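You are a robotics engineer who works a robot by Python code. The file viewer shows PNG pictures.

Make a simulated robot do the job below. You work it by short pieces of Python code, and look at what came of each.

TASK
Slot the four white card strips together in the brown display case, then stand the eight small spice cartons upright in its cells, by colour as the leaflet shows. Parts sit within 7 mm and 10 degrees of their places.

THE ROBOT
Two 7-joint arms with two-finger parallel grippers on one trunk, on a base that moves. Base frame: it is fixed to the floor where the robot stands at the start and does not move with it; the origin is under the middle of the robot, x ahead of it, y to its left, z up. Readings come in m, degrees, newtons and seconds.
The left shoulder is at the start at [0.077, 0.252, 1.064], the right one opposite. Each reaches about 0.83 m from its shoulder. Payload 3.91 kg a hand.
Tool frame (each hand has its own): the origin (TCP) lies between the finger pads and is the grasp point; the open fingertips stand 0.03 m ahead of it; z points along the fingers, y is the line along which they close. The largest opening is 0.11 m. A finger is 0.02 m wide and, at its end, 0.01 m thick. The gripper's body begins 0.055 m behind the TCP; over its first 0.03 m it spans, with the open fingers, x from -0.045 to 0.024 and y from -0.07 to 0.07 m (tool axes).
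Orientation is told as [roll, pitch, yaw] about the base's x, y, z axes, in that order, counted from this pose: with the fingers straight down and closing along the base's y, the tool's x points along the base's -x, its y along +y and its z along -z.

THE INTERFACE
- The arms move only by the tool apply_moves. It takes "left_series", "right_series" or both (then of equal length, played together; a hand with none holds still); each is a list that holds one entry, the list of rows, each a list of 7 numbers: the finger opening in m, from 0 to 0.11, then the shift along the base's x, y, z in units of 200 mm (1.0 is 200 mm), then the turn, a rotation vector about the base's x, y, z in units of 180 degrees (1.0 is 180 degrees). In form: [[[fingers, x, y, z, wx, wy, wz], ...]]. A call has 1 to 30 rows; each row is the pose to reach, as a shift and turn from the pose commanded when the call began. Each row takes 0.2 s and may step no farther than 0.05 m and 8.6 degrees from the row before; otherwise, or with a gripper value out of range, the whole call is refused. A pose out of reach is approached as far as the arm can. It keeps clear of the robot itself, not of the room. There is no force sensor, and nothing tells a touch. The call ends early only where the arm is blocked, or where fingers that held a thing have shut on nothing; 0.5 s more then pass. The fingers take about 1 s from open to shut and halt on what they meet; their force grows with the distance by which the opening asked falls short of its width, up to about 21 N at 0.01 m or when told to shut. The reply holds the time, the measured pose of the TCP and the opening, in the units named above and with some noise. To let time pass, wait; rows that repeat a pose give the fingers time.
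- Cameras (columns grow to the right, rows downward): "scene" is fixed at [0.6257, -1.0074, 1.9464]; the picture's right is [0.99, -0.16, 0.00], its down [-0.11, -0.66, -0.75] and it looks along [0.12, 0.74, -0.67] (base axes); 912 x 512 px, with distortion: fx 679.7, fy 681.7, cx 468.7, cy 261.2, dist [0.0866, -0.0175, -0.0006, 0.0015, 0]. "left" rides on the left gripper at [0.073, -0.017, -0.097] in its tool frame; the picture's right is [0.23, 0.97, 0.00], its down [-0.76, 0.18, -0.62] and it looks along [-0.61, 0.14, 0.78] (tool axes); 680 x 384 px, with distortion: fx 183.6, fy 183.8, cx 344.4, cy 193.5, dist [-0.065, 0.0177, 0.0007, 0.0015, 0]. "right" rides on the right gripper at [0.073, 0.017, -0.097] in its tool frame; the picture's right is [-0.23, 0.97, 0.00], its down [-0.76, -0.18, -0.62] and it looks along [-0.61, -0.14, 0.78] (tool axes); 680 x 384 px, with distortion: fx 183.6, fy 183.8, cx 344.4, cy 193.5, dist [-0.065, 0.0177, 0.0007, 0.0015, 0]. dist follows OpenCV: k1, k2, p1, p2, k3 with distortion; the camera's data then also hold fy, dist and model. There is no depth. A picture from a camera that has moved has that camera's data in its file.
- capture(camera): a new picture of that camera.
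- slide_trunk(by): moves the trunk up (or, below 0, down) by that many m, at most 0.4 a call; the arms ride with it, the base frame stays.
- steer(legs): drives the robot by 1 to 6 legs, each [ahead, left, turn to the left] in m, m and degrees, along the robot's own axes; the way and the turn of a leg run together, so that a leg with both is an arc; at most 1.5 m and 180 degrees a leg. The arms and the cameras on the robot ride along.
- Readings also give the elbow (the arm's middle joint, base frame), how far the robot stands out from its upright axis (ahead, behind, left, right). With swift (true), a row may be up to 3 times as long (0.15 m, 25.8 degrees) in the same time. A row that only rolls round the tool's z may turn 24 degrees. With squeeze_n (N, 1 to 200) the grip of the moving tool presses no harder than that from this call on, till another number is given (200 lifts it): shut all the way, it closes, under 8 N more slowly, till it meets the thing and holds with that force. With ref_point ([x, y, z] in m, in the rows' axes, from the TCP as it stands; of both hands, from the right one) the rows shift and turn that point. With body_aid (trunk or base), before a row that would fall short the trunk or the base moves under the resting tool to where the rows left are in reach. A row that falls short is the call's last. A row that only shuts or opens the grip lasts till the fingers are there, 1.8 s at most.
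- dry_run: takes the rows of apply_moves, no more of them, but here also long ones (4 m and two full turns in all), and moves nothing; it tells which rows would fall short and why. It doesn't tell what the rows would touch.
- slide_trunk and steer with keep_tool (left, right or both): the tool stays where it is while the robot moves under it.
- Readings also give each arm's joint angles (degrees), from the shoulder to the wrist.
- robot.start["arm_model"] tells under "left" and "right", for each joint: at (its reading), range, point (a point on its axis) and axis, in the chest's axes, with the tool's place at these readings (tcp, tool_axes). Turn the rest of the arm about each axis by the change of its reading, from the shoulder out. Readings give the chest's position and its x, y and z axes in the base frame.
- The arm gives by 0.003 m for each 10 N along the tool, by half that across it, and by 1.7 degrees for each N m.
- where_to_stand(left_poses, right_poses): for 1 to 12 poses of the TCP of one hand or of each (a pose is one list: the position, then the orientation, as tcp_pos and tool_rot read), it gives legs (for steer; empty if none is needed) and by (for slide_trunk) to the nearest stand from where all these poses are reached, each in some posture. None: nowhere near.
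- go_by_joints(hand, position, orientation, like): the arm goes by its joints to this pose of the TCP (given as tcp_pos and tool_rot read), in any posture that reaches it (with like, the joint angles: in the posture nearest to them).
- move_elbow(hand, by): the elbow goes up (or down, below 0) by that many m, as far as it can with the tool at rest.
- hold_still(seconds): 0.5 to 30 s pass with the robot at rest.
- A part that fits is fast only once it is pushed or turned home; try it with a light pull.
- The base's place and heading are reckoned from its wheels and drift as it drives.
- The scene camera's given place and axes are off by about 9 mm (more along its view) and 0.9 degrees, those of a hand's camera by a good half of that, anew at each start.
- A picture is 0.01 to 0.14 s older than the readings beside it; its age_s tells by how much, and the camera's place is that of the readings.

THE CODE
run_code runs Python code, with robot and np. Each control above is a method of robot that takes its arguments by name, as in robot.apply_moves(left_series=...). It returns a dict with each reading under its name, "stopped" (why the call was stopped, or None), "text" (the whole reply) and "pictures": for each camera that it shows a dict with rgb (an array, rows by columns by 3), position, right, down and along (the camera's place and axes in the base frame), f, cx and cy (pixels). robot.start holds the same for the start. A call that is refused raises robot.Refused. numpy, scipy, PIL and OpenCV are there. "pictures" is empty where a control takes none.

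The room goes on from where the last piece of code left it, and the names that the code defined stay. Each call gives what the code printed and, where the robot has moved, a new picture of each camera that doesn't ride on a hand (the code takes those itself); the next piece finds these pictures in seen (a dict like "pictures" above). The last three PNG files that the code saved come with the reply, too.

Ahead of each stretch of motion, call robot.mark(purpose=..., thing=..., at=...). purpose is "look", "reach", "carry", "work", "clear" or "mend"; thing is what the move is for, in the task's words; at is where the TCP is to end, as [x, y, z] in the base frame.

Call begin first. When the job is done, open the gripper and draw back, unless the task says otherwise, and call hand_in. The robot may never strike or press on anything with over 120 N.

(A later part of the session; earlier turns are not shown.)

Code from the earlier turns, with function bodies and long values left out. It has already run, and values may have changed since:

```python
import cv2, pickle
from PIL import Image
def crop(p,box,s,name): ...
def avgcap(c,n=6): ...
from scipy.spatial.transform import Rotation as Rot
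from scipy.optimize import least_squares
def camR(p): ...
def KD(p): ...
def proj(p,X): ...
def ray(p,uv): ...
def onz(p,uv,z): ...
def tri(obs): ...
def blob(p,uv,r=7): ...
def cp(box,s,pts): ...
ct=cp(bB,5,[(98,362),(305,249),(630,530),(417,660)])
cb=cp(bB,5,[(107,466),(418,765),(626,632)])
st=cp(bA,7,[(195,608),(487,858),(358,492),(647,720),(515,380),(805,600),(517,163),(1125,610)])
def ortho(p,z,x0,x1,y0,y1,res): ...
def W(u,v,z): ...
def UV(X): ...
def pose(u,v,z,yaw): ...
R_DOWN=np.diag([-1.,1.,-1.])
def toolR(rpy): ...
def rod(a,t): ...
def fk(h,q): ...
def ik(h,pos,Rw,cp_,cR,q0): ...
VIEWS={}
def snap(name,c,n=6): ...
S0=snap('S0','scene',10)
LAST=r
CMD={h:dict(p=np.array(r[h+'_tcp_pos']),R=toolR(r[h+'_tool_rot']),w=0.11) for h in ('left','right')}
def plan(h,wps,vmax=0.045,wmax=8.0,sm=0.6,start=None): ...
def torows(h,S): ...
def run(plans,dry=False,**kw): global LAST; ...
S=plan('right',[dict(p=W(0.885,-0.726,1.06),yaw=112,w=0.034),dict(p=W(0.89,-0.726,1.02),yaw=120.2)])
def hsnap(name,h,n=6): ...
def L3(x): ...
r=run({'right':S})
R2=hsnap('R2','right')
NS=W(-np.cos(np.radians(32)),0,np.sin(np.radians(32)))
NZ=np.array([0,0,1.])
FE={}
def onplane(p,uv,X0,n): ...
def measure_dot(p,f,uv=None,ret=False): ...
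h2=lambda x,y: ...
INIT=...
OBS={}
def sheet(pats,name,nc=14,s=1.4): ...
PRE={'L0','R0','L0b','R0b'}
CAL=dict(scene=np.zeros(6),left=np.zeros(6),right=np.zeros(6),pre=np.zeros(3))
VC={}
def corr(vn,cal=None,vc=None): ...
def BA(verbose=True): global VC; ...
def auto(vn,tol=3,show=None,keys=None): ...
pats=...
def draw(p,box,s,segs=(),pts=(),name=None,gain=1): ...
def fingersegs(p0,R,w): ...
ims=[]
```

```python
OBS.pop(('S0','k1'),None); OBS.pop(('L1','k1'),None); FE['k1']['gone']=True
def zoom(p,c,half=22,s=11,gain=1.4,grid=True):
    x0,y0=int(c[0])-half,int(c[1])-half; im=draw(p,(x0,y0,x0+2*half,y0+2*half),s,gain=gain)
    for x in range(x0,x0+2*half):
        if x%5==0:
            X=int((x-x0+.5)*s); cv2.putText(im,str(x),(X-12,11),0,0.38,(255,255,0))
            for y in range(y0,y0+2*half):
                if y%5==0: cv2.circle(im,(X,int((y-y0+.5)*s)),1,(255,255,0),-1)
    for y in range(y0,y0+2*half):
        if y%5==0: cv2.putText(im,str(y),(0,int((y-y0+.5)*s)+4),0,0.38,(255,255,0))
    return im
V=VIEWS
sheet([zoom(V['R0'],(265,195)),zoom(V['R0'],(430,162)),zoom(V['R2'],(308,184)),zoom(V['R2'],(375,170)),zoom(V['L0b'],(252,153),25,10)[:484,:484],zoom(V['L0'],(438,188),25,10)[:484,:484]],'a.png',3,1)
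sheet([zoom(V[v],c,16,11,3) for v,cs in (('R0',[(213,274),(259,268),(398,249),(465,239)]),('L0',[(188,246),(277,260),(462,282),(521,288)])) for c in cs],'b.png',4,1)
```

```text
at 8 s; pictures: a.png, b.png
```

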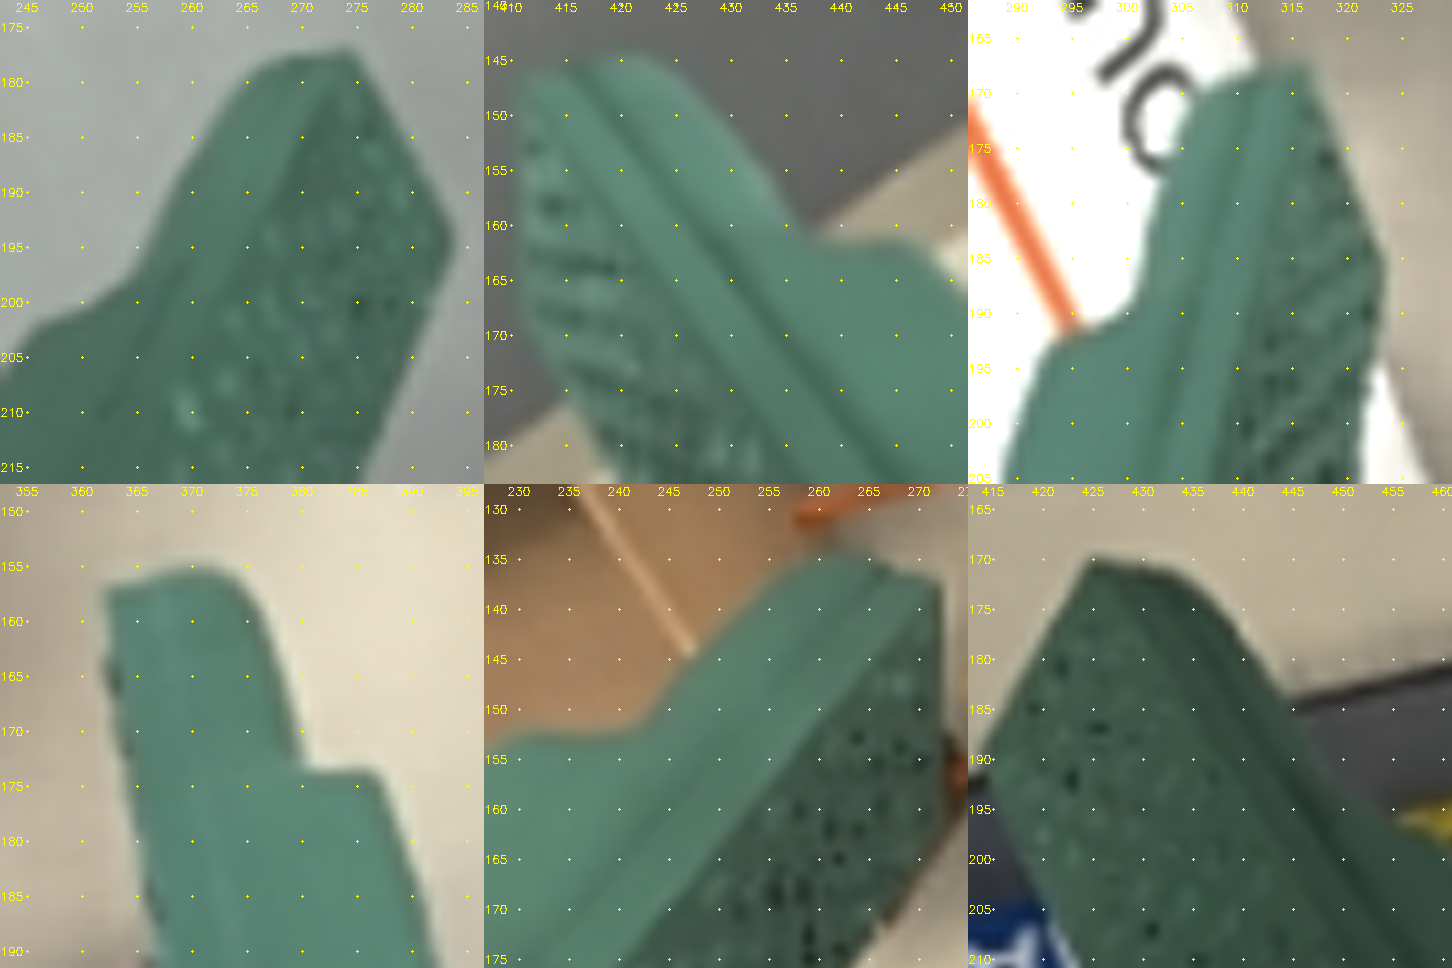

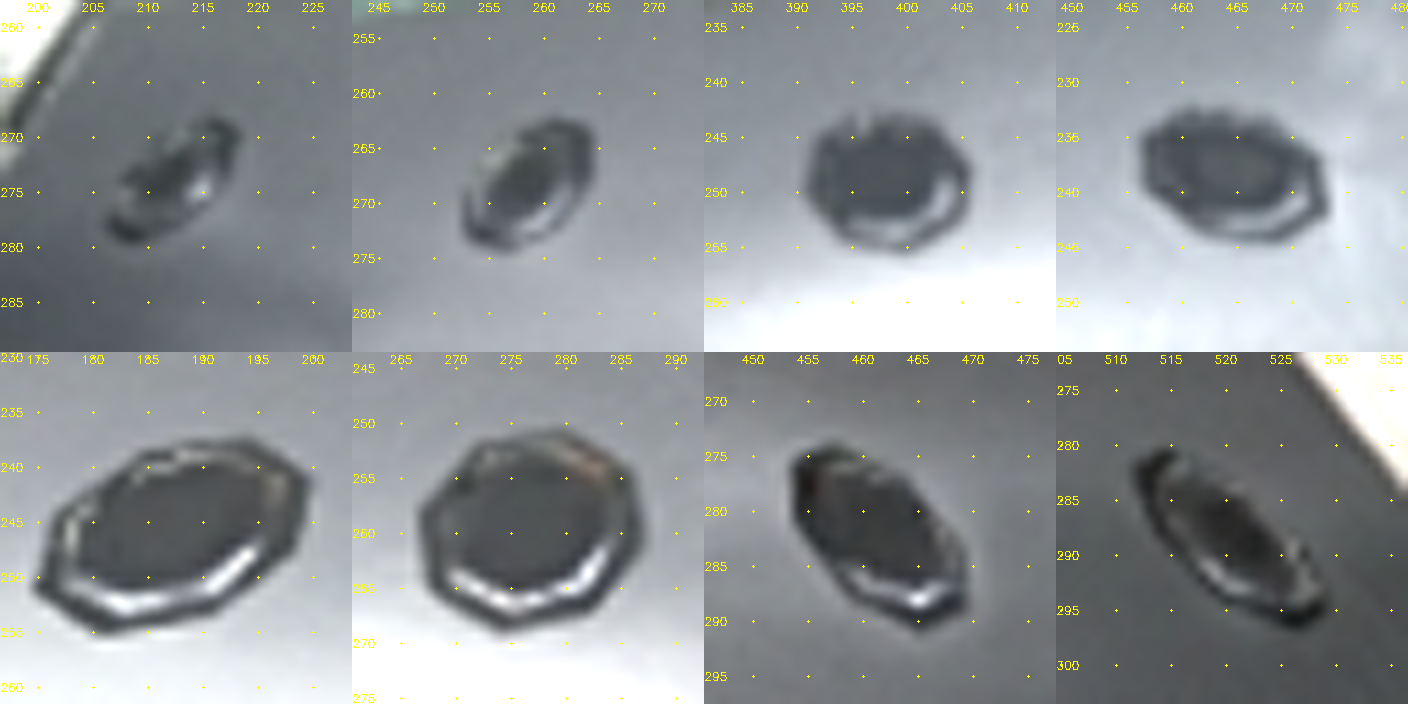

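```python
def mount(h):
    s=1 if h=='right' else -1; az=np.radians(13.06); el=np.arcsin(0.7816)
    al=np.array([-np.cos(el)*np.cos(az),-s*np.cos(el)*np.sin(az),np.sin(el)]); rt=np.array([-s*np.sin(az),np.cos(az),0])
    return np.array([0.073,s*0.01693,-0.097]),np.array([rt,np.cross(al,rt),al])
def toolcam(h,cal=None,vn=None):
    cal=cal or CAL; t,R=mount(h); c=cal[h]; p=dict(VIEWS[vn or ('R0' if h=='right' else 'L0')]); p['position']=t+R.T@c[:3]; p['right'],p['down'],p['along']=Rot.from_rotvec(c[3:]).as_matrix()@R; return p
def tcpof(vn):
    p=corr(vn); tc=toolcam(p['cam']); Rt=camR(p).T@camR(tc); return p['position']-Rt@tc['position'],Rt
def rpy(Rt): return Rot.from_matrix(Rt@R_DOWN.T).as_euler('xyz',degrees=True)
TIPS=[('right',0.11,-1,1,(274.6,176.7)),('right',0.11,-1,-1,(284.0,194.3)),('right',0.11,1,1,(410.7,146.3)),('right',0.11,1,-1,(411.0,168.5)),
('right',0.0357,-1,1,(316.2,166.6)),('right',0.0357,-1,-1,(323.8,185.6)),('right',0.0357,1,1,(361.7,156.7)),
('left',0.1102,-1,1,(272.2,137.0)),('left',0.1102,-1,-1,(272.5,162.0)),('left',0.1102,1,1,(424.6,169.7)),('left',0.1102,1,-1,(413.4,189.5))]
CAL['tip']=np.array([0.0095,0.0,0.03])
def BA(verbose=True,last=99):
    vs=sorted({v for v,k in OBS},key=list(VIEWS).index); hv=[v for v in vs if VIEWS[v]['cam']!='scene']; fs=sorted({k for v,k in OBS if sum(k2==k for _,k2 in OBS)>=2})
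    byv={v:[k for k in fs if (v,k) in OBS] for v in vs}
    x0=np.r_[CAL['scene'],CAL['left'],CAL['right'],CAL['pre'],CAL['tip'],np.concatenate([VC.get(v,np.zeros(6)) for v in hv]),np.concatenate([FE[k]['X'] for k in fs])]
    def un(x):
        cal=dict(scene=x[:6],left=x[6:12],right=x[12:18],pre=x[18:21],tip=x[21:24]); vc={v:x[24+6*i:30+6*i] for i,v in enumerate(hv)}; o=24+6*len(hv)
        return cal,vc,{k:x[o+3*i:o+3*i+3] for i,k in enumerate(fs)}
    def tipres(cal):
        tc={h:toolcam(h,cal) for h in('left','right')}; a,b,c=cal['tip']
        return np.array([proj(tc[h],[sx*a,sy*(w/2+b),c])[0]-uv for h,w,sy,sx,uv in TIPS])
    def f(x):
        cal,vc,X=un(x); res=[]
        for v in vs:
            if byv[v]: res.append(((proj(corr(v,cal,vc),[X[k] for k in byv[v]])-[OBS[v,k] for k in byv[v]])/0.12).ravel())
        d=np.radians(1)
        res+=[cal['scene']/[.014,.014,.02,1.4*d,1.4*d,1.4*d],cal['left']/([.0035]*3+[.4*d]*3),cal['right']/([.0035]*3+[.4*d]*3),cal['pre']/[.01,.01,d]]
        res+=[tipres(cal).ravel()/0.4,(cal['tip']-[0.0095,0,0.03])/[.001,.0007,.0007]]
        for v in hv: res.append(vc[v]/([.0004]*3+[.07*d]*3))
        for grp in ([k for k in fs if k[0] in 'GYR' and len(k)==2],[k for k in fs if k[0]=='k']):
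            z=np.array([X[k][2] for k in grp]); res.append((z-z.mean())/0.0001)
        return np.concatenate(res)
    s=least_squares(f,x0,x_scale=0.001,loss='soft_l1',f_scale=2,max_nfev=15)
    cal,vc,X=un(s.x); CAL.update(cal); VC.update(vc)
    for k in fs: FE[k]['X']=X[k]
    sd=np.sqrt(np.diag(np.linalg.inv(s.jac.T@s.jac))); cs,_,Xs=un(sd)
    for c in cal: print(c,(cal[c]*1000).round(1),'+-',(cs[c]*1000).round(1))
    print('tips rms',np.sqrt((tipres(cal)**2).mean()))
    for v in vs[-last:]:
        if byv[v]:
            e=proj(corr(v),[X[k] for k in byv[v]])-[OBS[v,k] for k in byv[v]]; print(v,len(e),'rms %.2f max %.2f'%(np.sqrt((e**2).mean()),abs(e).max()),byv[v][np.argmax(abs(e).max(1))],(vc[v]*1000).round(1) if v in vc else '')
    if verbose:
        for k in fs:
            if k[0] in 'GYR' or k in('s0','s7','k0','k7'): print(k,UV(X[k]),(Xs[k]*1000).round(1))
import time; t0=time.time(); BA(); print(time.time()-t0)
for v in ['R1','R2','L1']:
    p,R=tcpof(v); print(v,UV(p),rpy(R))
cS,c1,c2=corr('S0'),corr('R1'),corr('R2')
for i,uv in enumerate([h2(1020,242),None,h2(898,268),h2(917,32),h2(781,294),h2(757,76),h2(693,388)]):
    if uv: X,e=tri([(cS,st[i]),(c2,np.array(uv))]); print(UV(X),e)
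for i,obs in [(1,[(c1,h2(1066,137))]),(2,[(c1,h2(792,210))]),(3,[(c1,h2(775,53)),(c2,h2(1122,466))])]:
    X,e=tri([(cS,ct[i])]+[(a,np.array(b)) for a,b in obs]); print('case',UV(X),e)
X,e=tri([(cS,cb[1]),(c1,np.array(h2(759,60))),(c2,np.array(h2(1064,419)))]); print('case bottom',UV(X),e)
draw(c2,(270,0,560,205),5,name='a.png')
draw(c1,(235,130,355,240),10,name='b.png')
```

```text
scene [ -1.5   4.6  -7.7   2.3 -20.6  15.5] +- [1.8 1.7 1.7 1.  1.2 0.8]
left [-2.6 -0.1 11.   0.5  7.8  3.8] +- [0.2 0.5 0.8 1.4 1.  1. ]
right [  2.1  -1.2  -4.9 -11.6   0.4  -9.9] +- [0.2 0.5 0.9 1.2 1.  1. ]
pre [  8.2  -0.5 -10.9] +- [0.6 0.9 1.2]
tip [ 9.7  0.9 29.9] +- [0.1 0.2 0.7]
tips rms 0.2426497491294865
S0 22 rms 0.04 max 0.11 s6 
L0 8 rms 0.04 max 0.07 G1 [-0.1 -1.  -0.4 -0.2  0.6  1.2]
R0 6 rms 0.07 max 0.16 k7 [ 0.1 -0.2  0.1  0.4  0.  -1.5]
L0b 12 rms 0.05 max 0.13 k7 [ 0.2  0.4 -0.6 -0.2 -0.1 -0.2]
R0b 8 rms 0.07 max 0.14 k3 [-0.2  0.5  0.   0.5  0.4  1.1]
L1 16 rms 0.05 max 0.15 R1 [-0.1 -0.1  0.6 -0.1 -0.4 -1. ]
R1 11 rms 0.06 max 0.17 R2 [-0.1  0.1  0.3  0.2 -0.6  1.8]
R2 6 rms 0.02 max 0.04 R3 [ 0.2 -0.1 -0.1 -0.1 -0.6 -1.1]
G1 [0.6315 0.0891 0.95  ] [0.7 0.6 0.9]
G2 [ 0.6172 -0.0416  0.95  ] [0.5 0.6 0.9]
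R1 [ 0.7213 -0.1921  0.95  ] [0.4 0.4 0.9]
R2 [ 0.6178 -0.6541  0.95  ] [0.5 0.5 0.9]
R3 [ 0.7094 -0.6088  0.95  ] [0.4 0.4 0.9]
R4 [ 0.8801 -0.57    0.9499] [0.4 0.5 0.9]
Y1 [ 0.6357 -0.1677  0.95  ] [0.5 0.5 0.9]
Y2 [ 0.7287 -0.481   0.95  ] [0.4 0.4 0.9]
k0 [0.8639 0.1552 0.9084] [0.7 0.8 1. ]
k7 [ 0.8665 -0.2687  0.9084] [0.4 0.4 1. ]
s0 [ 1.0103 -0.4399  0.9646] [0.5 0.5 1. ]
s7 [ 1.0133 -0.7815  0.9636] [1.  0.9 1.6]
1.9822914600372314
R1 [ 0.6498 -0.5645  1.1678] [ 0.0225 -0.0193 28.8137]
R2 [ 0.8924 -0.7264  1.0211] [  0.3114   0.1212 120.0195]
L1 [ 0.7784 -0.1     1.1528] [ 0.0409  0.0565 28.9992]
[ 0.7091 -0.7072  0.9243] [array([0., 0.]), array([0., 0.])]
[ 0.7741 -0.7069  0.9234] [array([-0., -0.]), array([-0. , -0.1])]
[ 0.7755 -0.8072  0.9249] [array([0.1, 0.1]), array([0.1, 0.4])]
[ 0.8398 -0.7064  0.9228] [array([-0.1, -0.1]), array([-0. , -0.3])]
[ 0.8401 -0.8078  0.9246] [array([0.1, 0. ]), array([0.1, 0.3])]
[ 0.905  -0.6511  0.9222] [array([0. , 0.1]), array([-0. ,  0.1])]
case [ 0.6655 -0.2477  0.9203] [array([-0.2, -0.2]), array([-0.5,  0.1])]
case [ 0.6674 -0.4722  0.9222] [array([-0.2,  0. ]), array([-0.1,  0.2])]
case [ 0.556  -0.4739  0.9237] [array([-0.2, -0.2]), array([-0.7, -0.2]), array([-0.5,  0.2])]
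case bottom [ 0.555  -0.4741  0.8611] [array([-0.3, -0.4]), array([0. , 0.3]), array([ 0.2, -0.5])]
at 8 s; pictures: a.png, b.png
```

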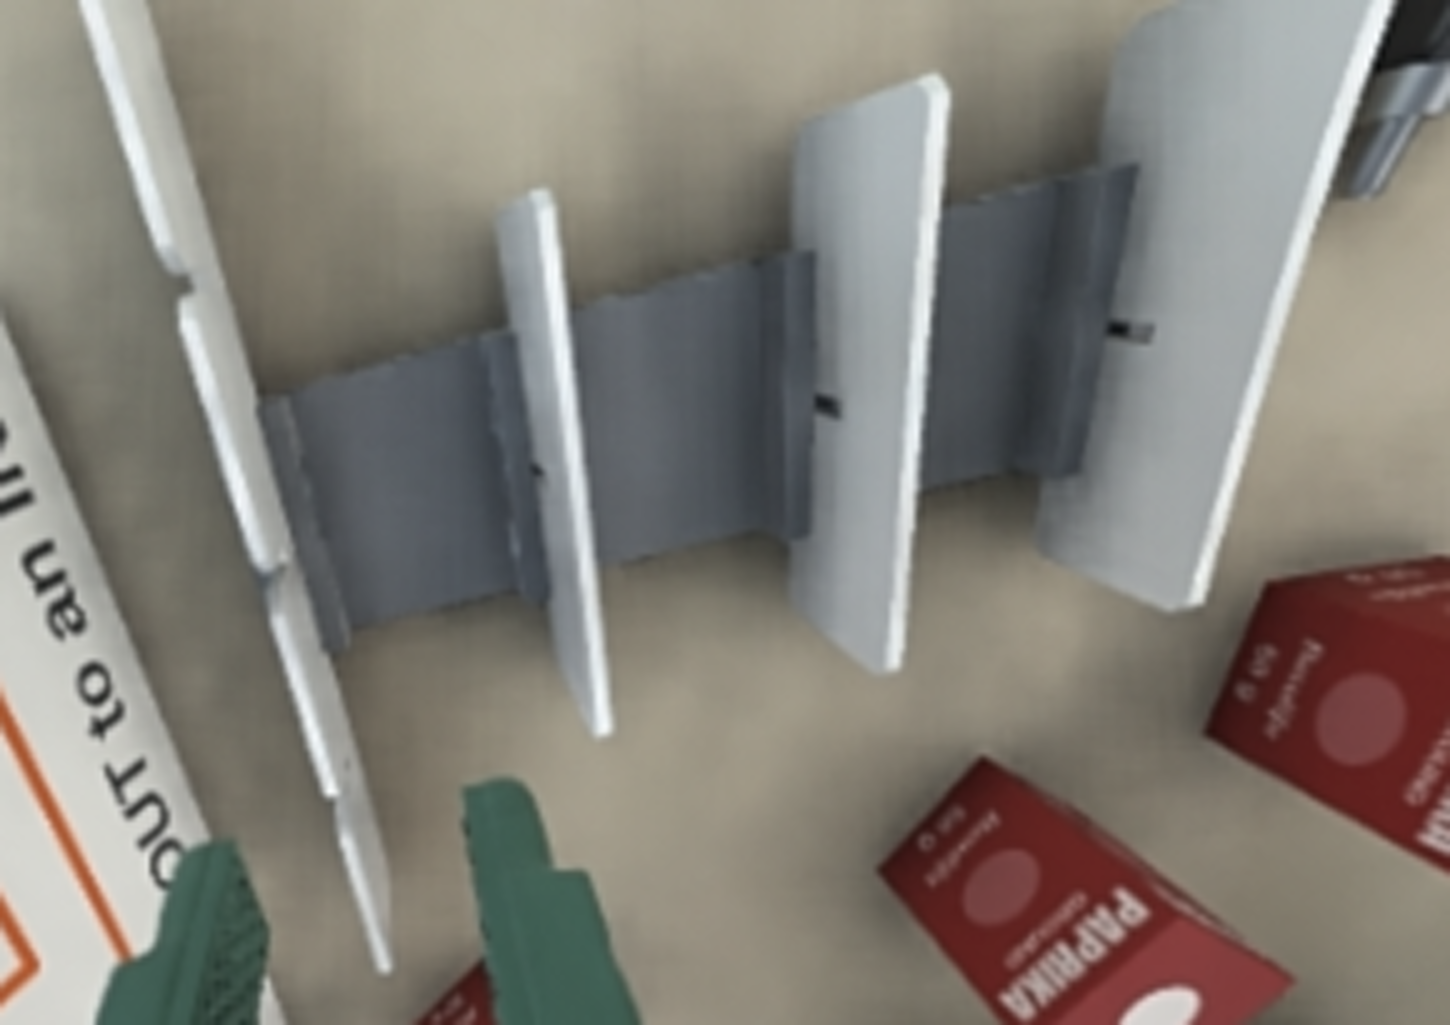

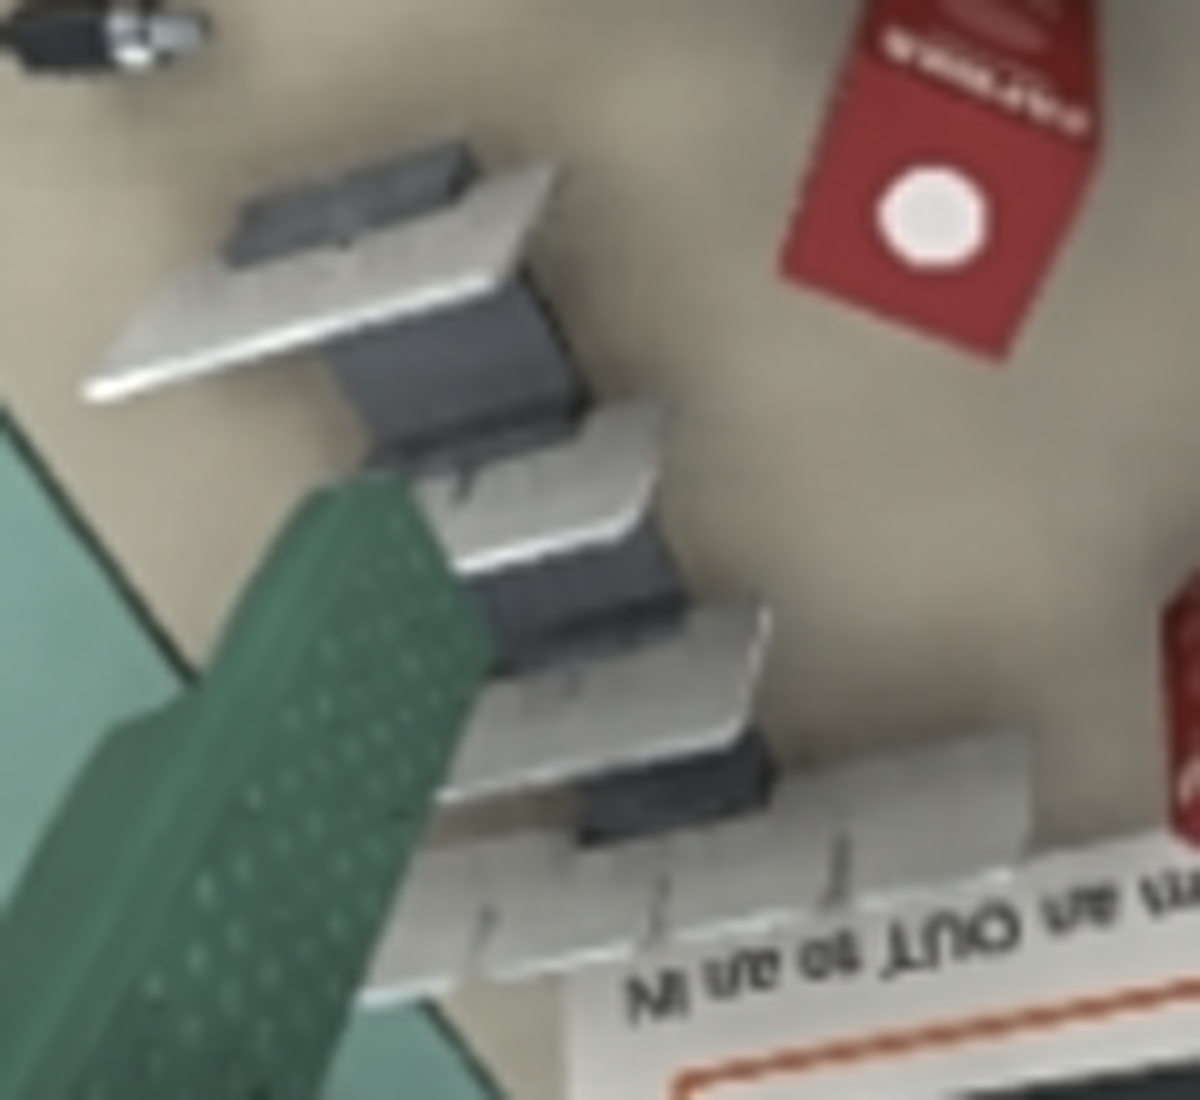

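```python
def rect(p,axis,val,ar,br,res=0.0002,gain=1.0,step=0.01,frame=None,label=''):
    """axis 'z': cols v (decreasing), rows u (decreasing); 'u': cols v decreasing, rows z decreasing; 'v': cols u increasing, rows z decreasing"""
    a=np.arange(ar[0],ar[1],res); b=np.arange(br[0],br[1],res)[::-1]
    if axis!='v': a=a[::-1]
    A,B=np.meshgrid(a,b); C=np.full(A.shape,val)
    U,V_,Z={'z':(B,A,C),'u':(C,A,B),'v':(A,C,B)}[axis]
    X=W(U.ravel(),V_.ravel(),Z.ravel()).T if frame is None else np.c_[U.ravel(),V_.ravel(),Z.ravel()]
    q=proj(p,X).astype(np.float32)
    im=np.clip(cv2.remap(p['rgbf'],q[:,0].reshape(A.shape),q[:,1].reshape(A.shape),cv2.INTER_CUBIC)*gain,0,255).astype(np.uint8)
    ta=np.arange(np.ceil(ar[0]/step),ar[1]/step)*step; tb=np.arange(np.ceil(br[0]/step),br[1]/step)*step
    for x in ta:
        i=int(np.argmin(abs(a-x))); cv2.putText(im,'%d'%round(x*1000),(i-14,10),0,0.33,(0,255,255))
        for y in tb: cv2.circle(im,(i,int(np.argmin(abs(b-y)))),1,(255,0,255),-1)
    for y in tb: cv2.putText(im,'%d'%round(y*1000),(0,int(np.argmin(abs(b-y)))+4),0,0.33,(0,255,255))
    return im
def save(ims,name,h=False): Image.fromarray((np.hstack if h else np.vstack)(ims)).save(name)
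save([rect(c2,'z',0.924,(-0.88,-0.63),(0.69,0.93))],'a.png')
save([rect(c,'z',0.923,(-0.49,-0.23),(0.545,0.68),0.00025,1.2) for c in (c1,cS)],'b.png')
save([rect(cS,'u',0.9045,(-0.88,-0.63),(0.855,0.935)),rect(c1,'u',0.9045,(-0.88,-0.63),(0.855,0.935)),rect(c2,'u',0.7115,(-0.88,-0.63),(0.855,0.935))],'c.png')
```

```text
at 8 s; pictures: a.png, b.png, c.png
```

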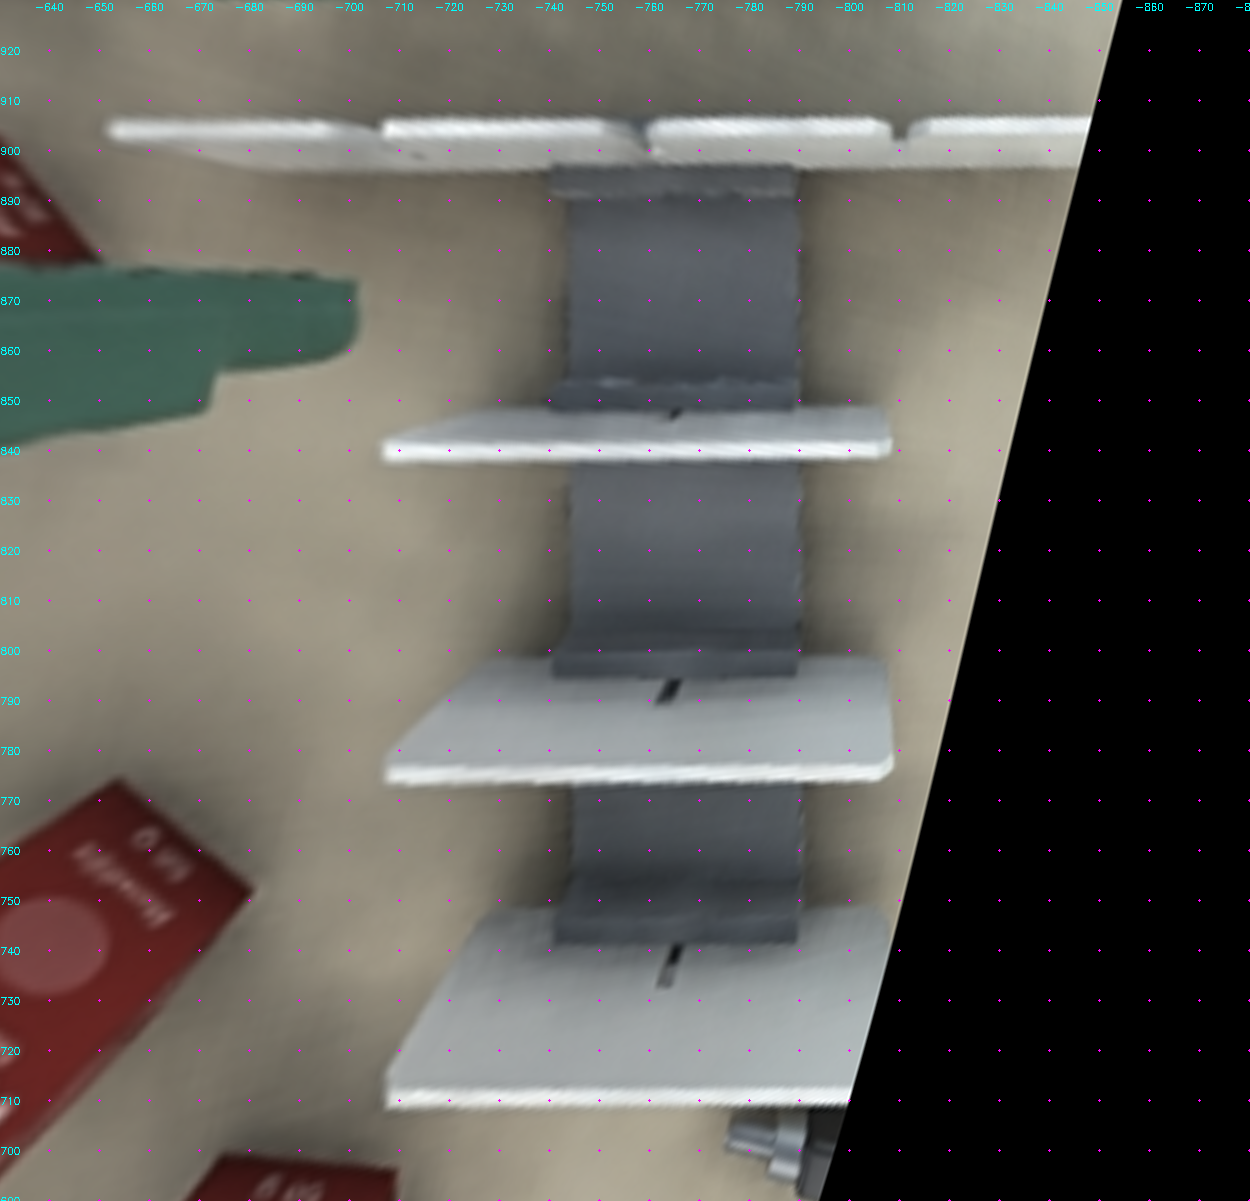

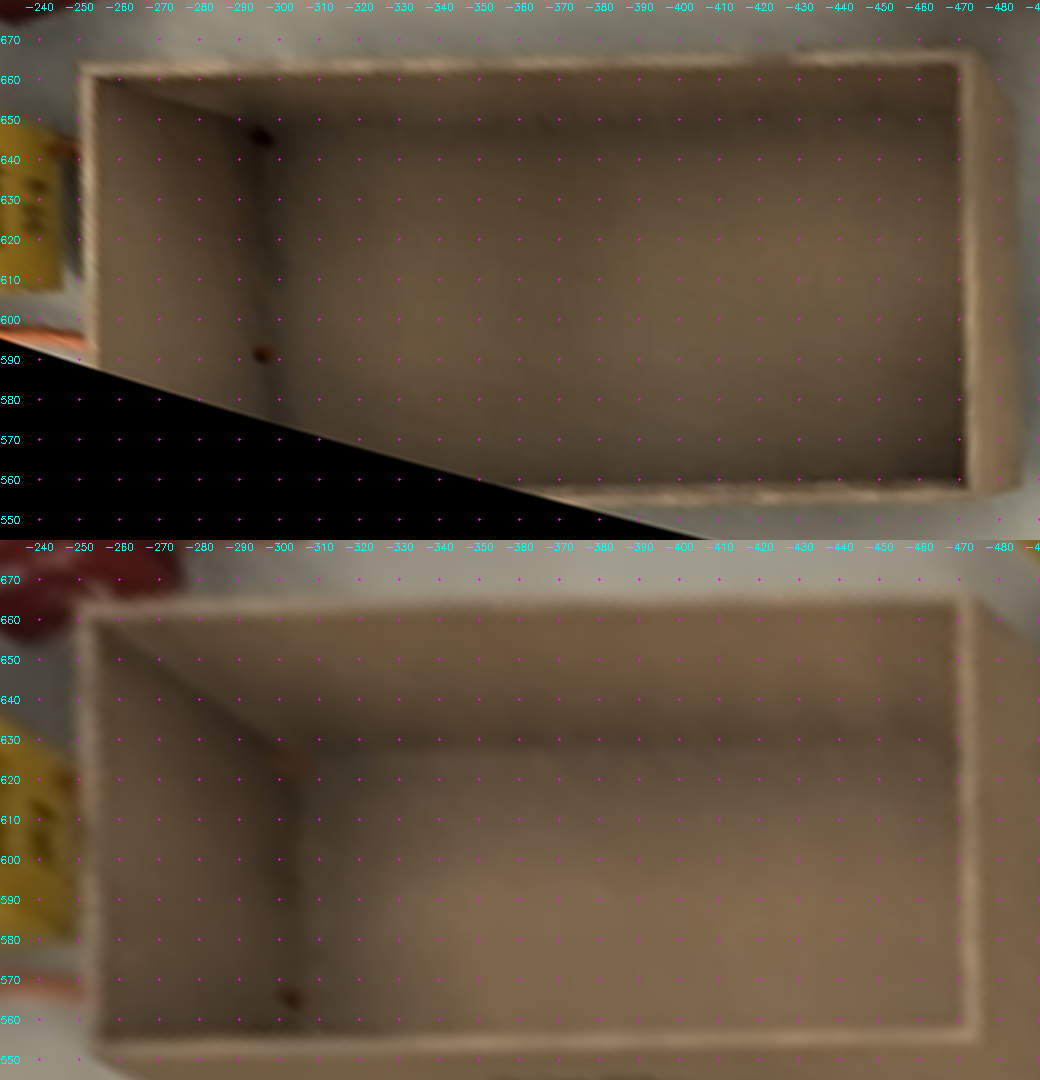

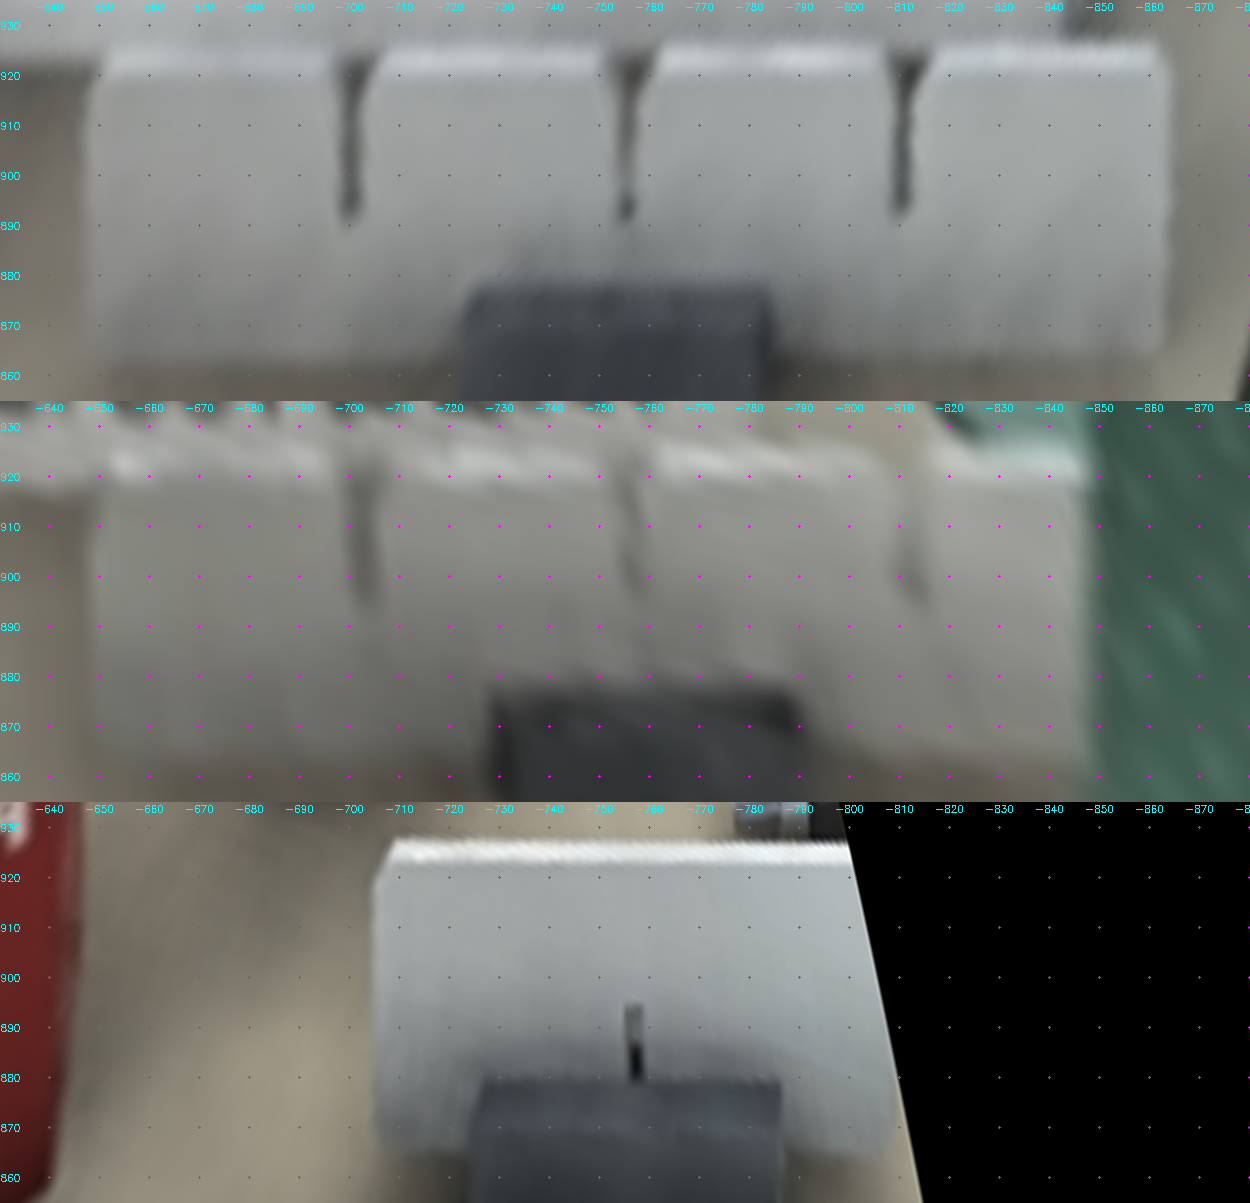

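```python
off=CMD['right']['p']-tcpof('R2')[0]; print(UV(off))
g=W(0.9045,-0.7566,0.920)
robot.mark(purpose='reach',thing='long white card strip',at=L3(g))
S=plan('right',[dict(p=g+off+[0,0,0.05],yaw=120.55,w=0.026,v=0.03),dict(p=g+off,v=0.02)])
r=run({'right':S})
R3=hsnap('R3','right'); auto('R3'); BA(False,2)
p,R=tcpof('R3'); print(UV(p),rpy(R))
draw(R3,(0,0,680,384),2,name='a.png')
save([rect(corr('R3'),'z',0.923,(-0.88,-0.63),(0.76,0.93))],'b.png')
```

```text
[-0.0024  0.0004 -0.0011]
right 6 rows t 9.4 stopped None uvz [ 0.9018 -0.757   0.9178] err mm [-0.3 -0.8 -1.1] rot [0.3, 0.0, 120.6] w 0.0266 q [111.6, 31.7, -88.5, 37.5, 88.3, -87.1, -86.0]
R3 [('s7', [0.8, -2.2])]
scene [ -1.6   4.5  -8.1   2.5 -20.7  15.2] +- [1.8 1.7 1.7 1.  1.2 0.8]
left [-2.6 -0.1 11.1  0.4  7.9  3.7] +- [0.2 0.5 0.8 1.4 1.  1. ]
right [  2.1  -1.2  -4.9 -11.9   0.5  -9.9] +- [0.2 0.5 0.9 1.2 1.  1. ]
pre [  8.1  -0.4 -11. ] +- [0.6 0.9 1.1]
tip [ 9.7  0.9 29.9] +- [0.1 0.2 0.7]
tips rms 0.24486227100637448
R2 6 rms 0.03 max 0.05 s6 [ 0.2 -0.1 -0.2 -0.4 -0.5 -1.1]
R3 1 rms 0.01 max 0.01 s7 [-0.1  0.1  0.1  0.2 -0.1  0.1]
[ 0.9028 -0.7578  0.918 ] [  0.3169   0.1136 120.5024]
at 9 s; pictures: scene, a.png, b.png
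```

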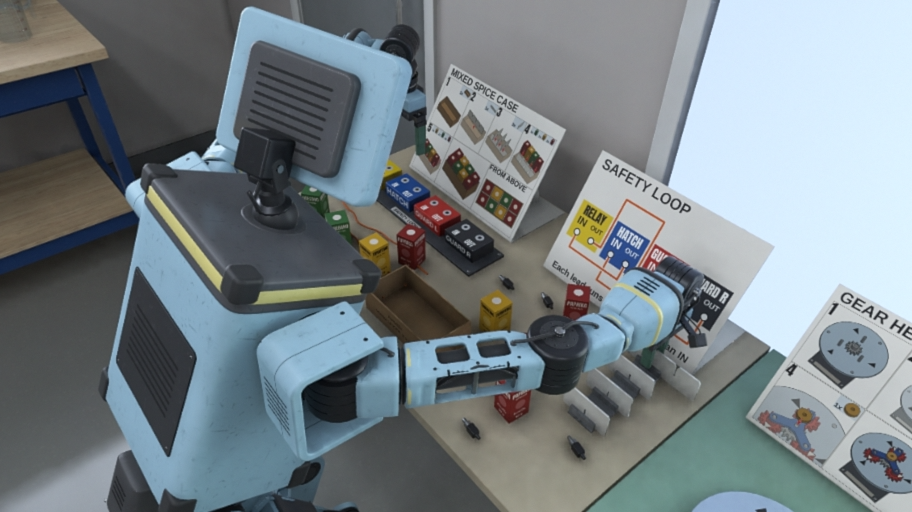

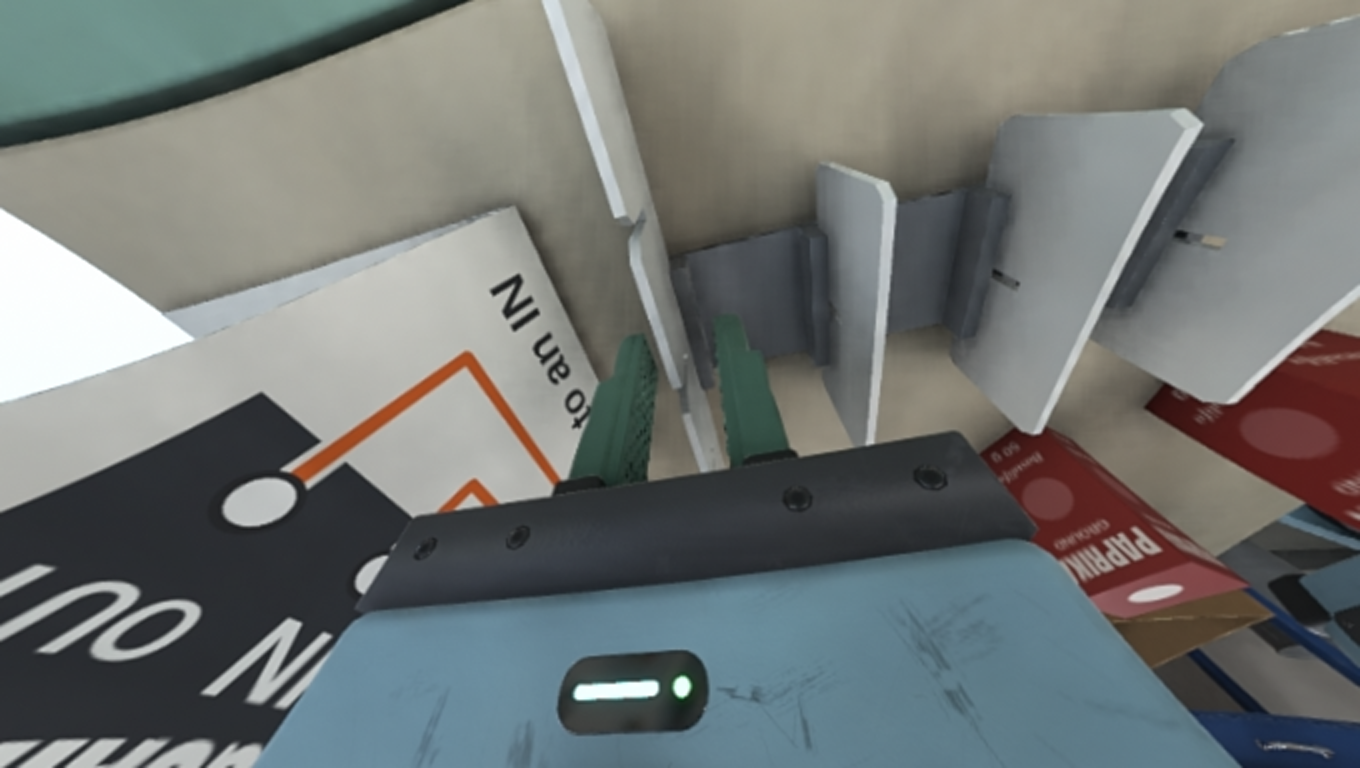

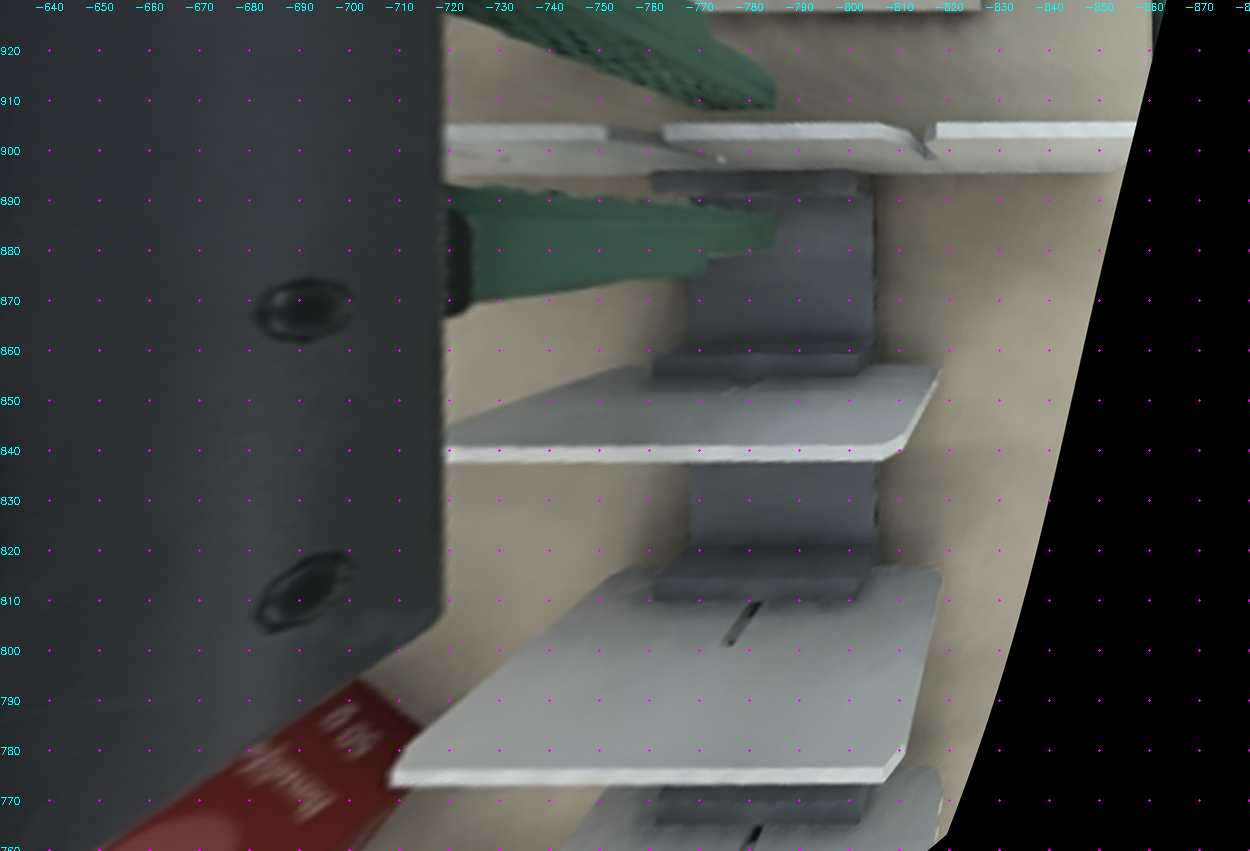

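```python
def grip(h,w,d=(0,0,0),n=1,**kw):
    c=CMD[h]; S=np.array([np.r_[w,c['p']+W(*d),0,0,0]]*n); return run({h:S},**kw)
r=grip('right',0.0,(0.0012,0.0006,0),n=2)
R4=hsnap('R4','right'); auto('R4')
p,R=tcpof('R4'); print(UV(p),rpy(R))
save([rect(corr('R4'),'z',0.923,(-0.88,-0.70),(0.86,0.93),0.000125)],'b.png')
draw(R4,(230,0,450,260),4,name='a.png')
```

```text
right 2 rows t 9.8 stopped None uvz [ 0.9039 -0.7554  0.918 ] err mm [ 0.6  0.2 -0.9] rot [0.4, 0.1, 120.7] w 0.0027 q [111.6, 31.4, -88.5, 37.1, 88.3, -87.1, -86.1]
R4 [('s7', [-0.1, 2.5])]
[ 0.903  -0.7566  0.918 ] [  0.2911   0.0941 120.5563]
at 10 s; pictures: scene, b.png, a.png
```

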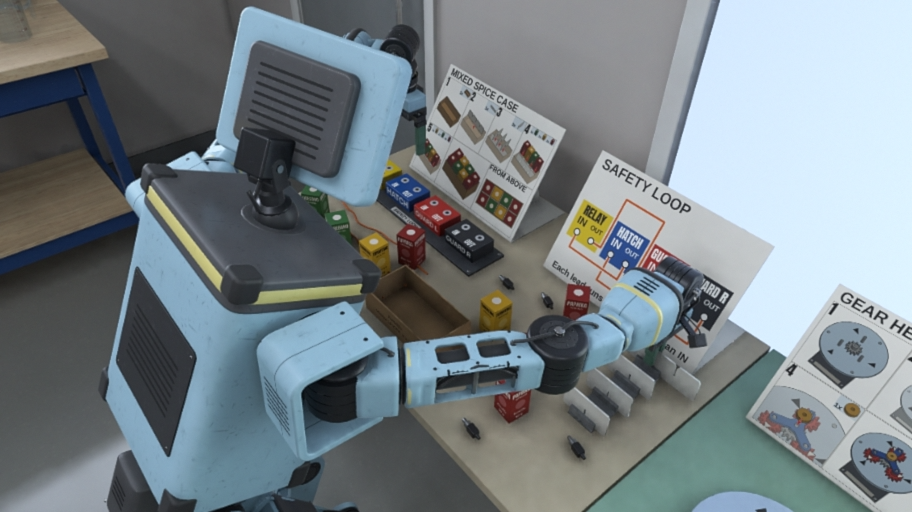

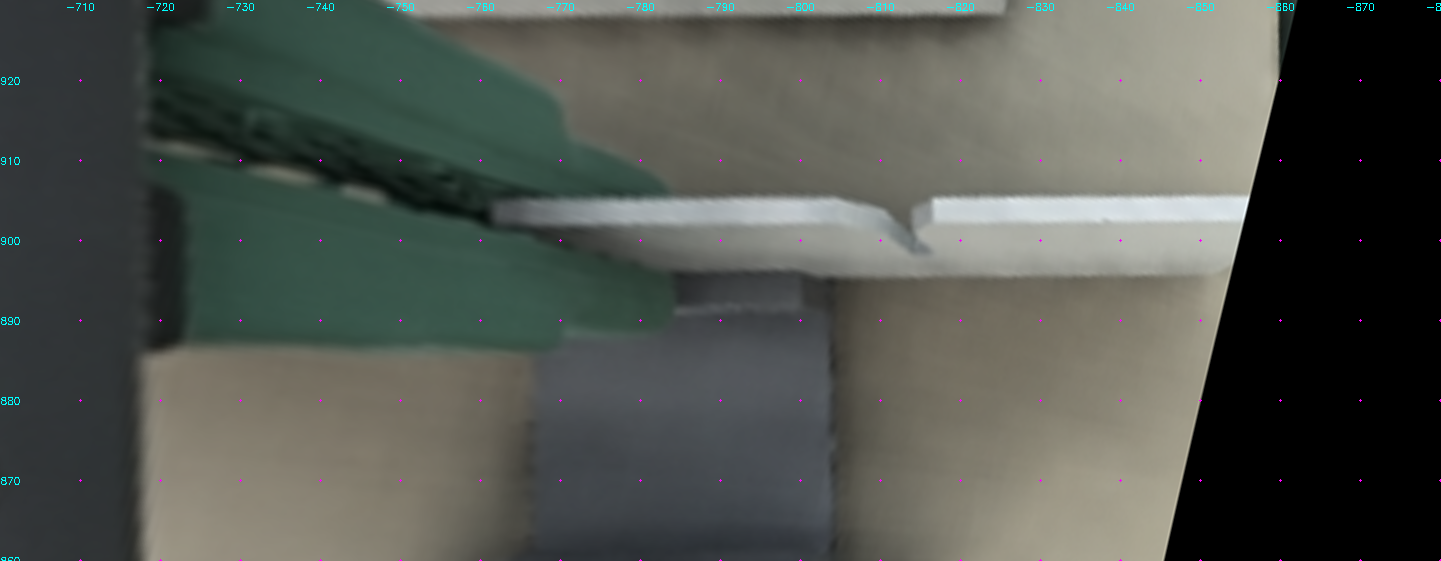

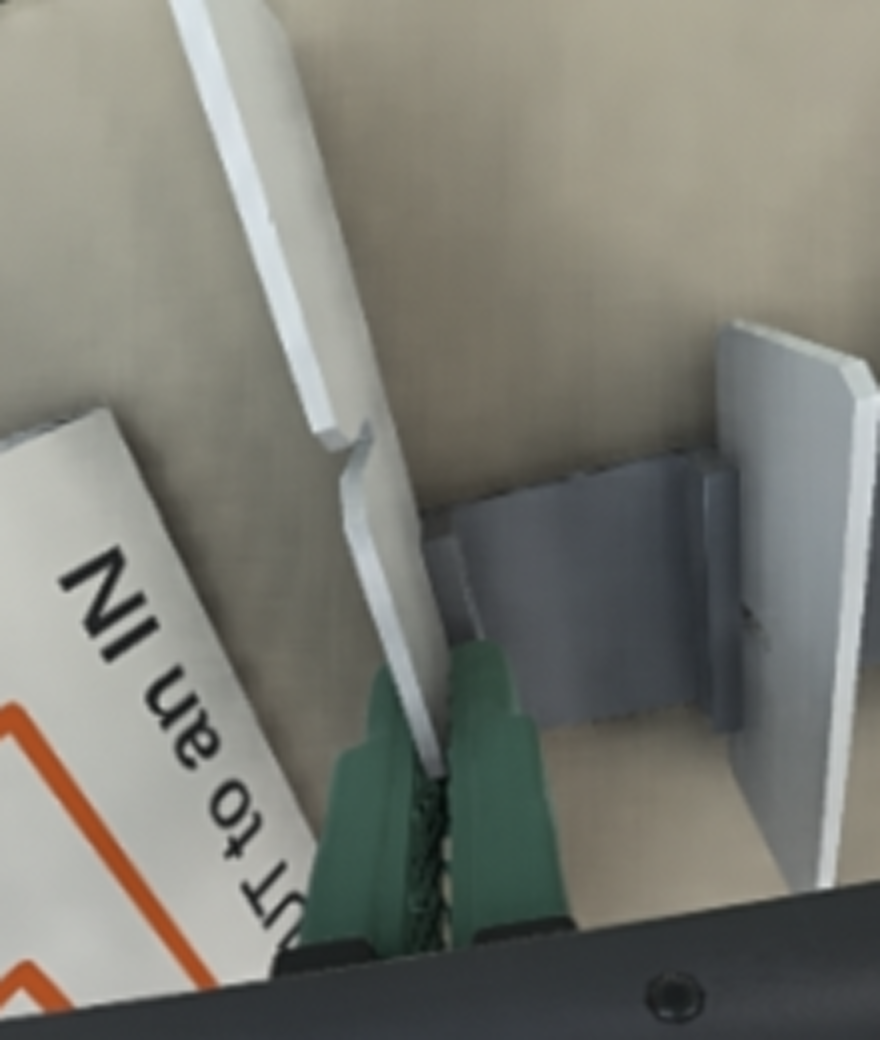

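```python
c=CMD['right']['p'].copy()
robot.mark(purpose='carry',thing='long white card strip',at=L3(W(0.6095,-0.3625,0.918)))
S=plan('right',[dict(p=c+[0,0,0.025],v=0.02),dict(p=c+[0,0,0.115],v=0.04),dict(p=W(0.625,-0.38,1.04),yaw=121.1),dict(p=W(0.6095,-0.3625,0.992),v=0.03)])
print(UV(S[:,1:4])); run({'right':S},dry=True)
r=run({'right':S})
R5=hsnap('R5','right'); S5=snap('S5','scene',10); auto('R5')
draw(R5,(0,0,680,384),2,name='a.png')
```

```text
[[ 0.9033 -0.7556  0.9266]
 [ 0.9033 -0.7556  0.9468]
 [ 0.9032 -0.7555  0.9795]
 [ 0.901  -0.7525  1.0138]
 [ 0.8874 -0.7341  1.0318]
 [ 0.8635 -0.7019  1.0348]
 [ 0.8381 -0.6676  1.0354]
 [ 0.8127 -0.6333  1.0359]
 [ 0.7872 -0.5989  1.0365]
 [ 0.7617 -0.5645  1.037 ]
 [ 0.7363 -0.5302  1.0376]
 [ 0.7108 -0.4958  1.0381]
 [ 0.6853 -0.4614  1.0387]
 [ 0.6599 -0.4272  1.0392]
 [ 0.6363 -0.3954  1.0369]
 [ 0.6207 -0.3755  1.0226]
 [ 0.6128 -0.3662  1.002 ]
 [ 0.6095 -0.3625  0.992 ]]
18 rows: every row is in reach
right 18 rows t 13.9 stopped None uvz [ 0.6104 -0.3635  0.9915] err mm [ 0.9 -1.  -0.5] rot [0.0, 0.3, 121.1] w 0.0027 q [122.9, 17.0, -90.1, 116.5, 96.8, -89.0, 7.2]
R5 [('Y2', [0.5, 1.8]), ('k7', [-0.1, 0.3])]
at 14 s; pictures: scene, a.png
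```

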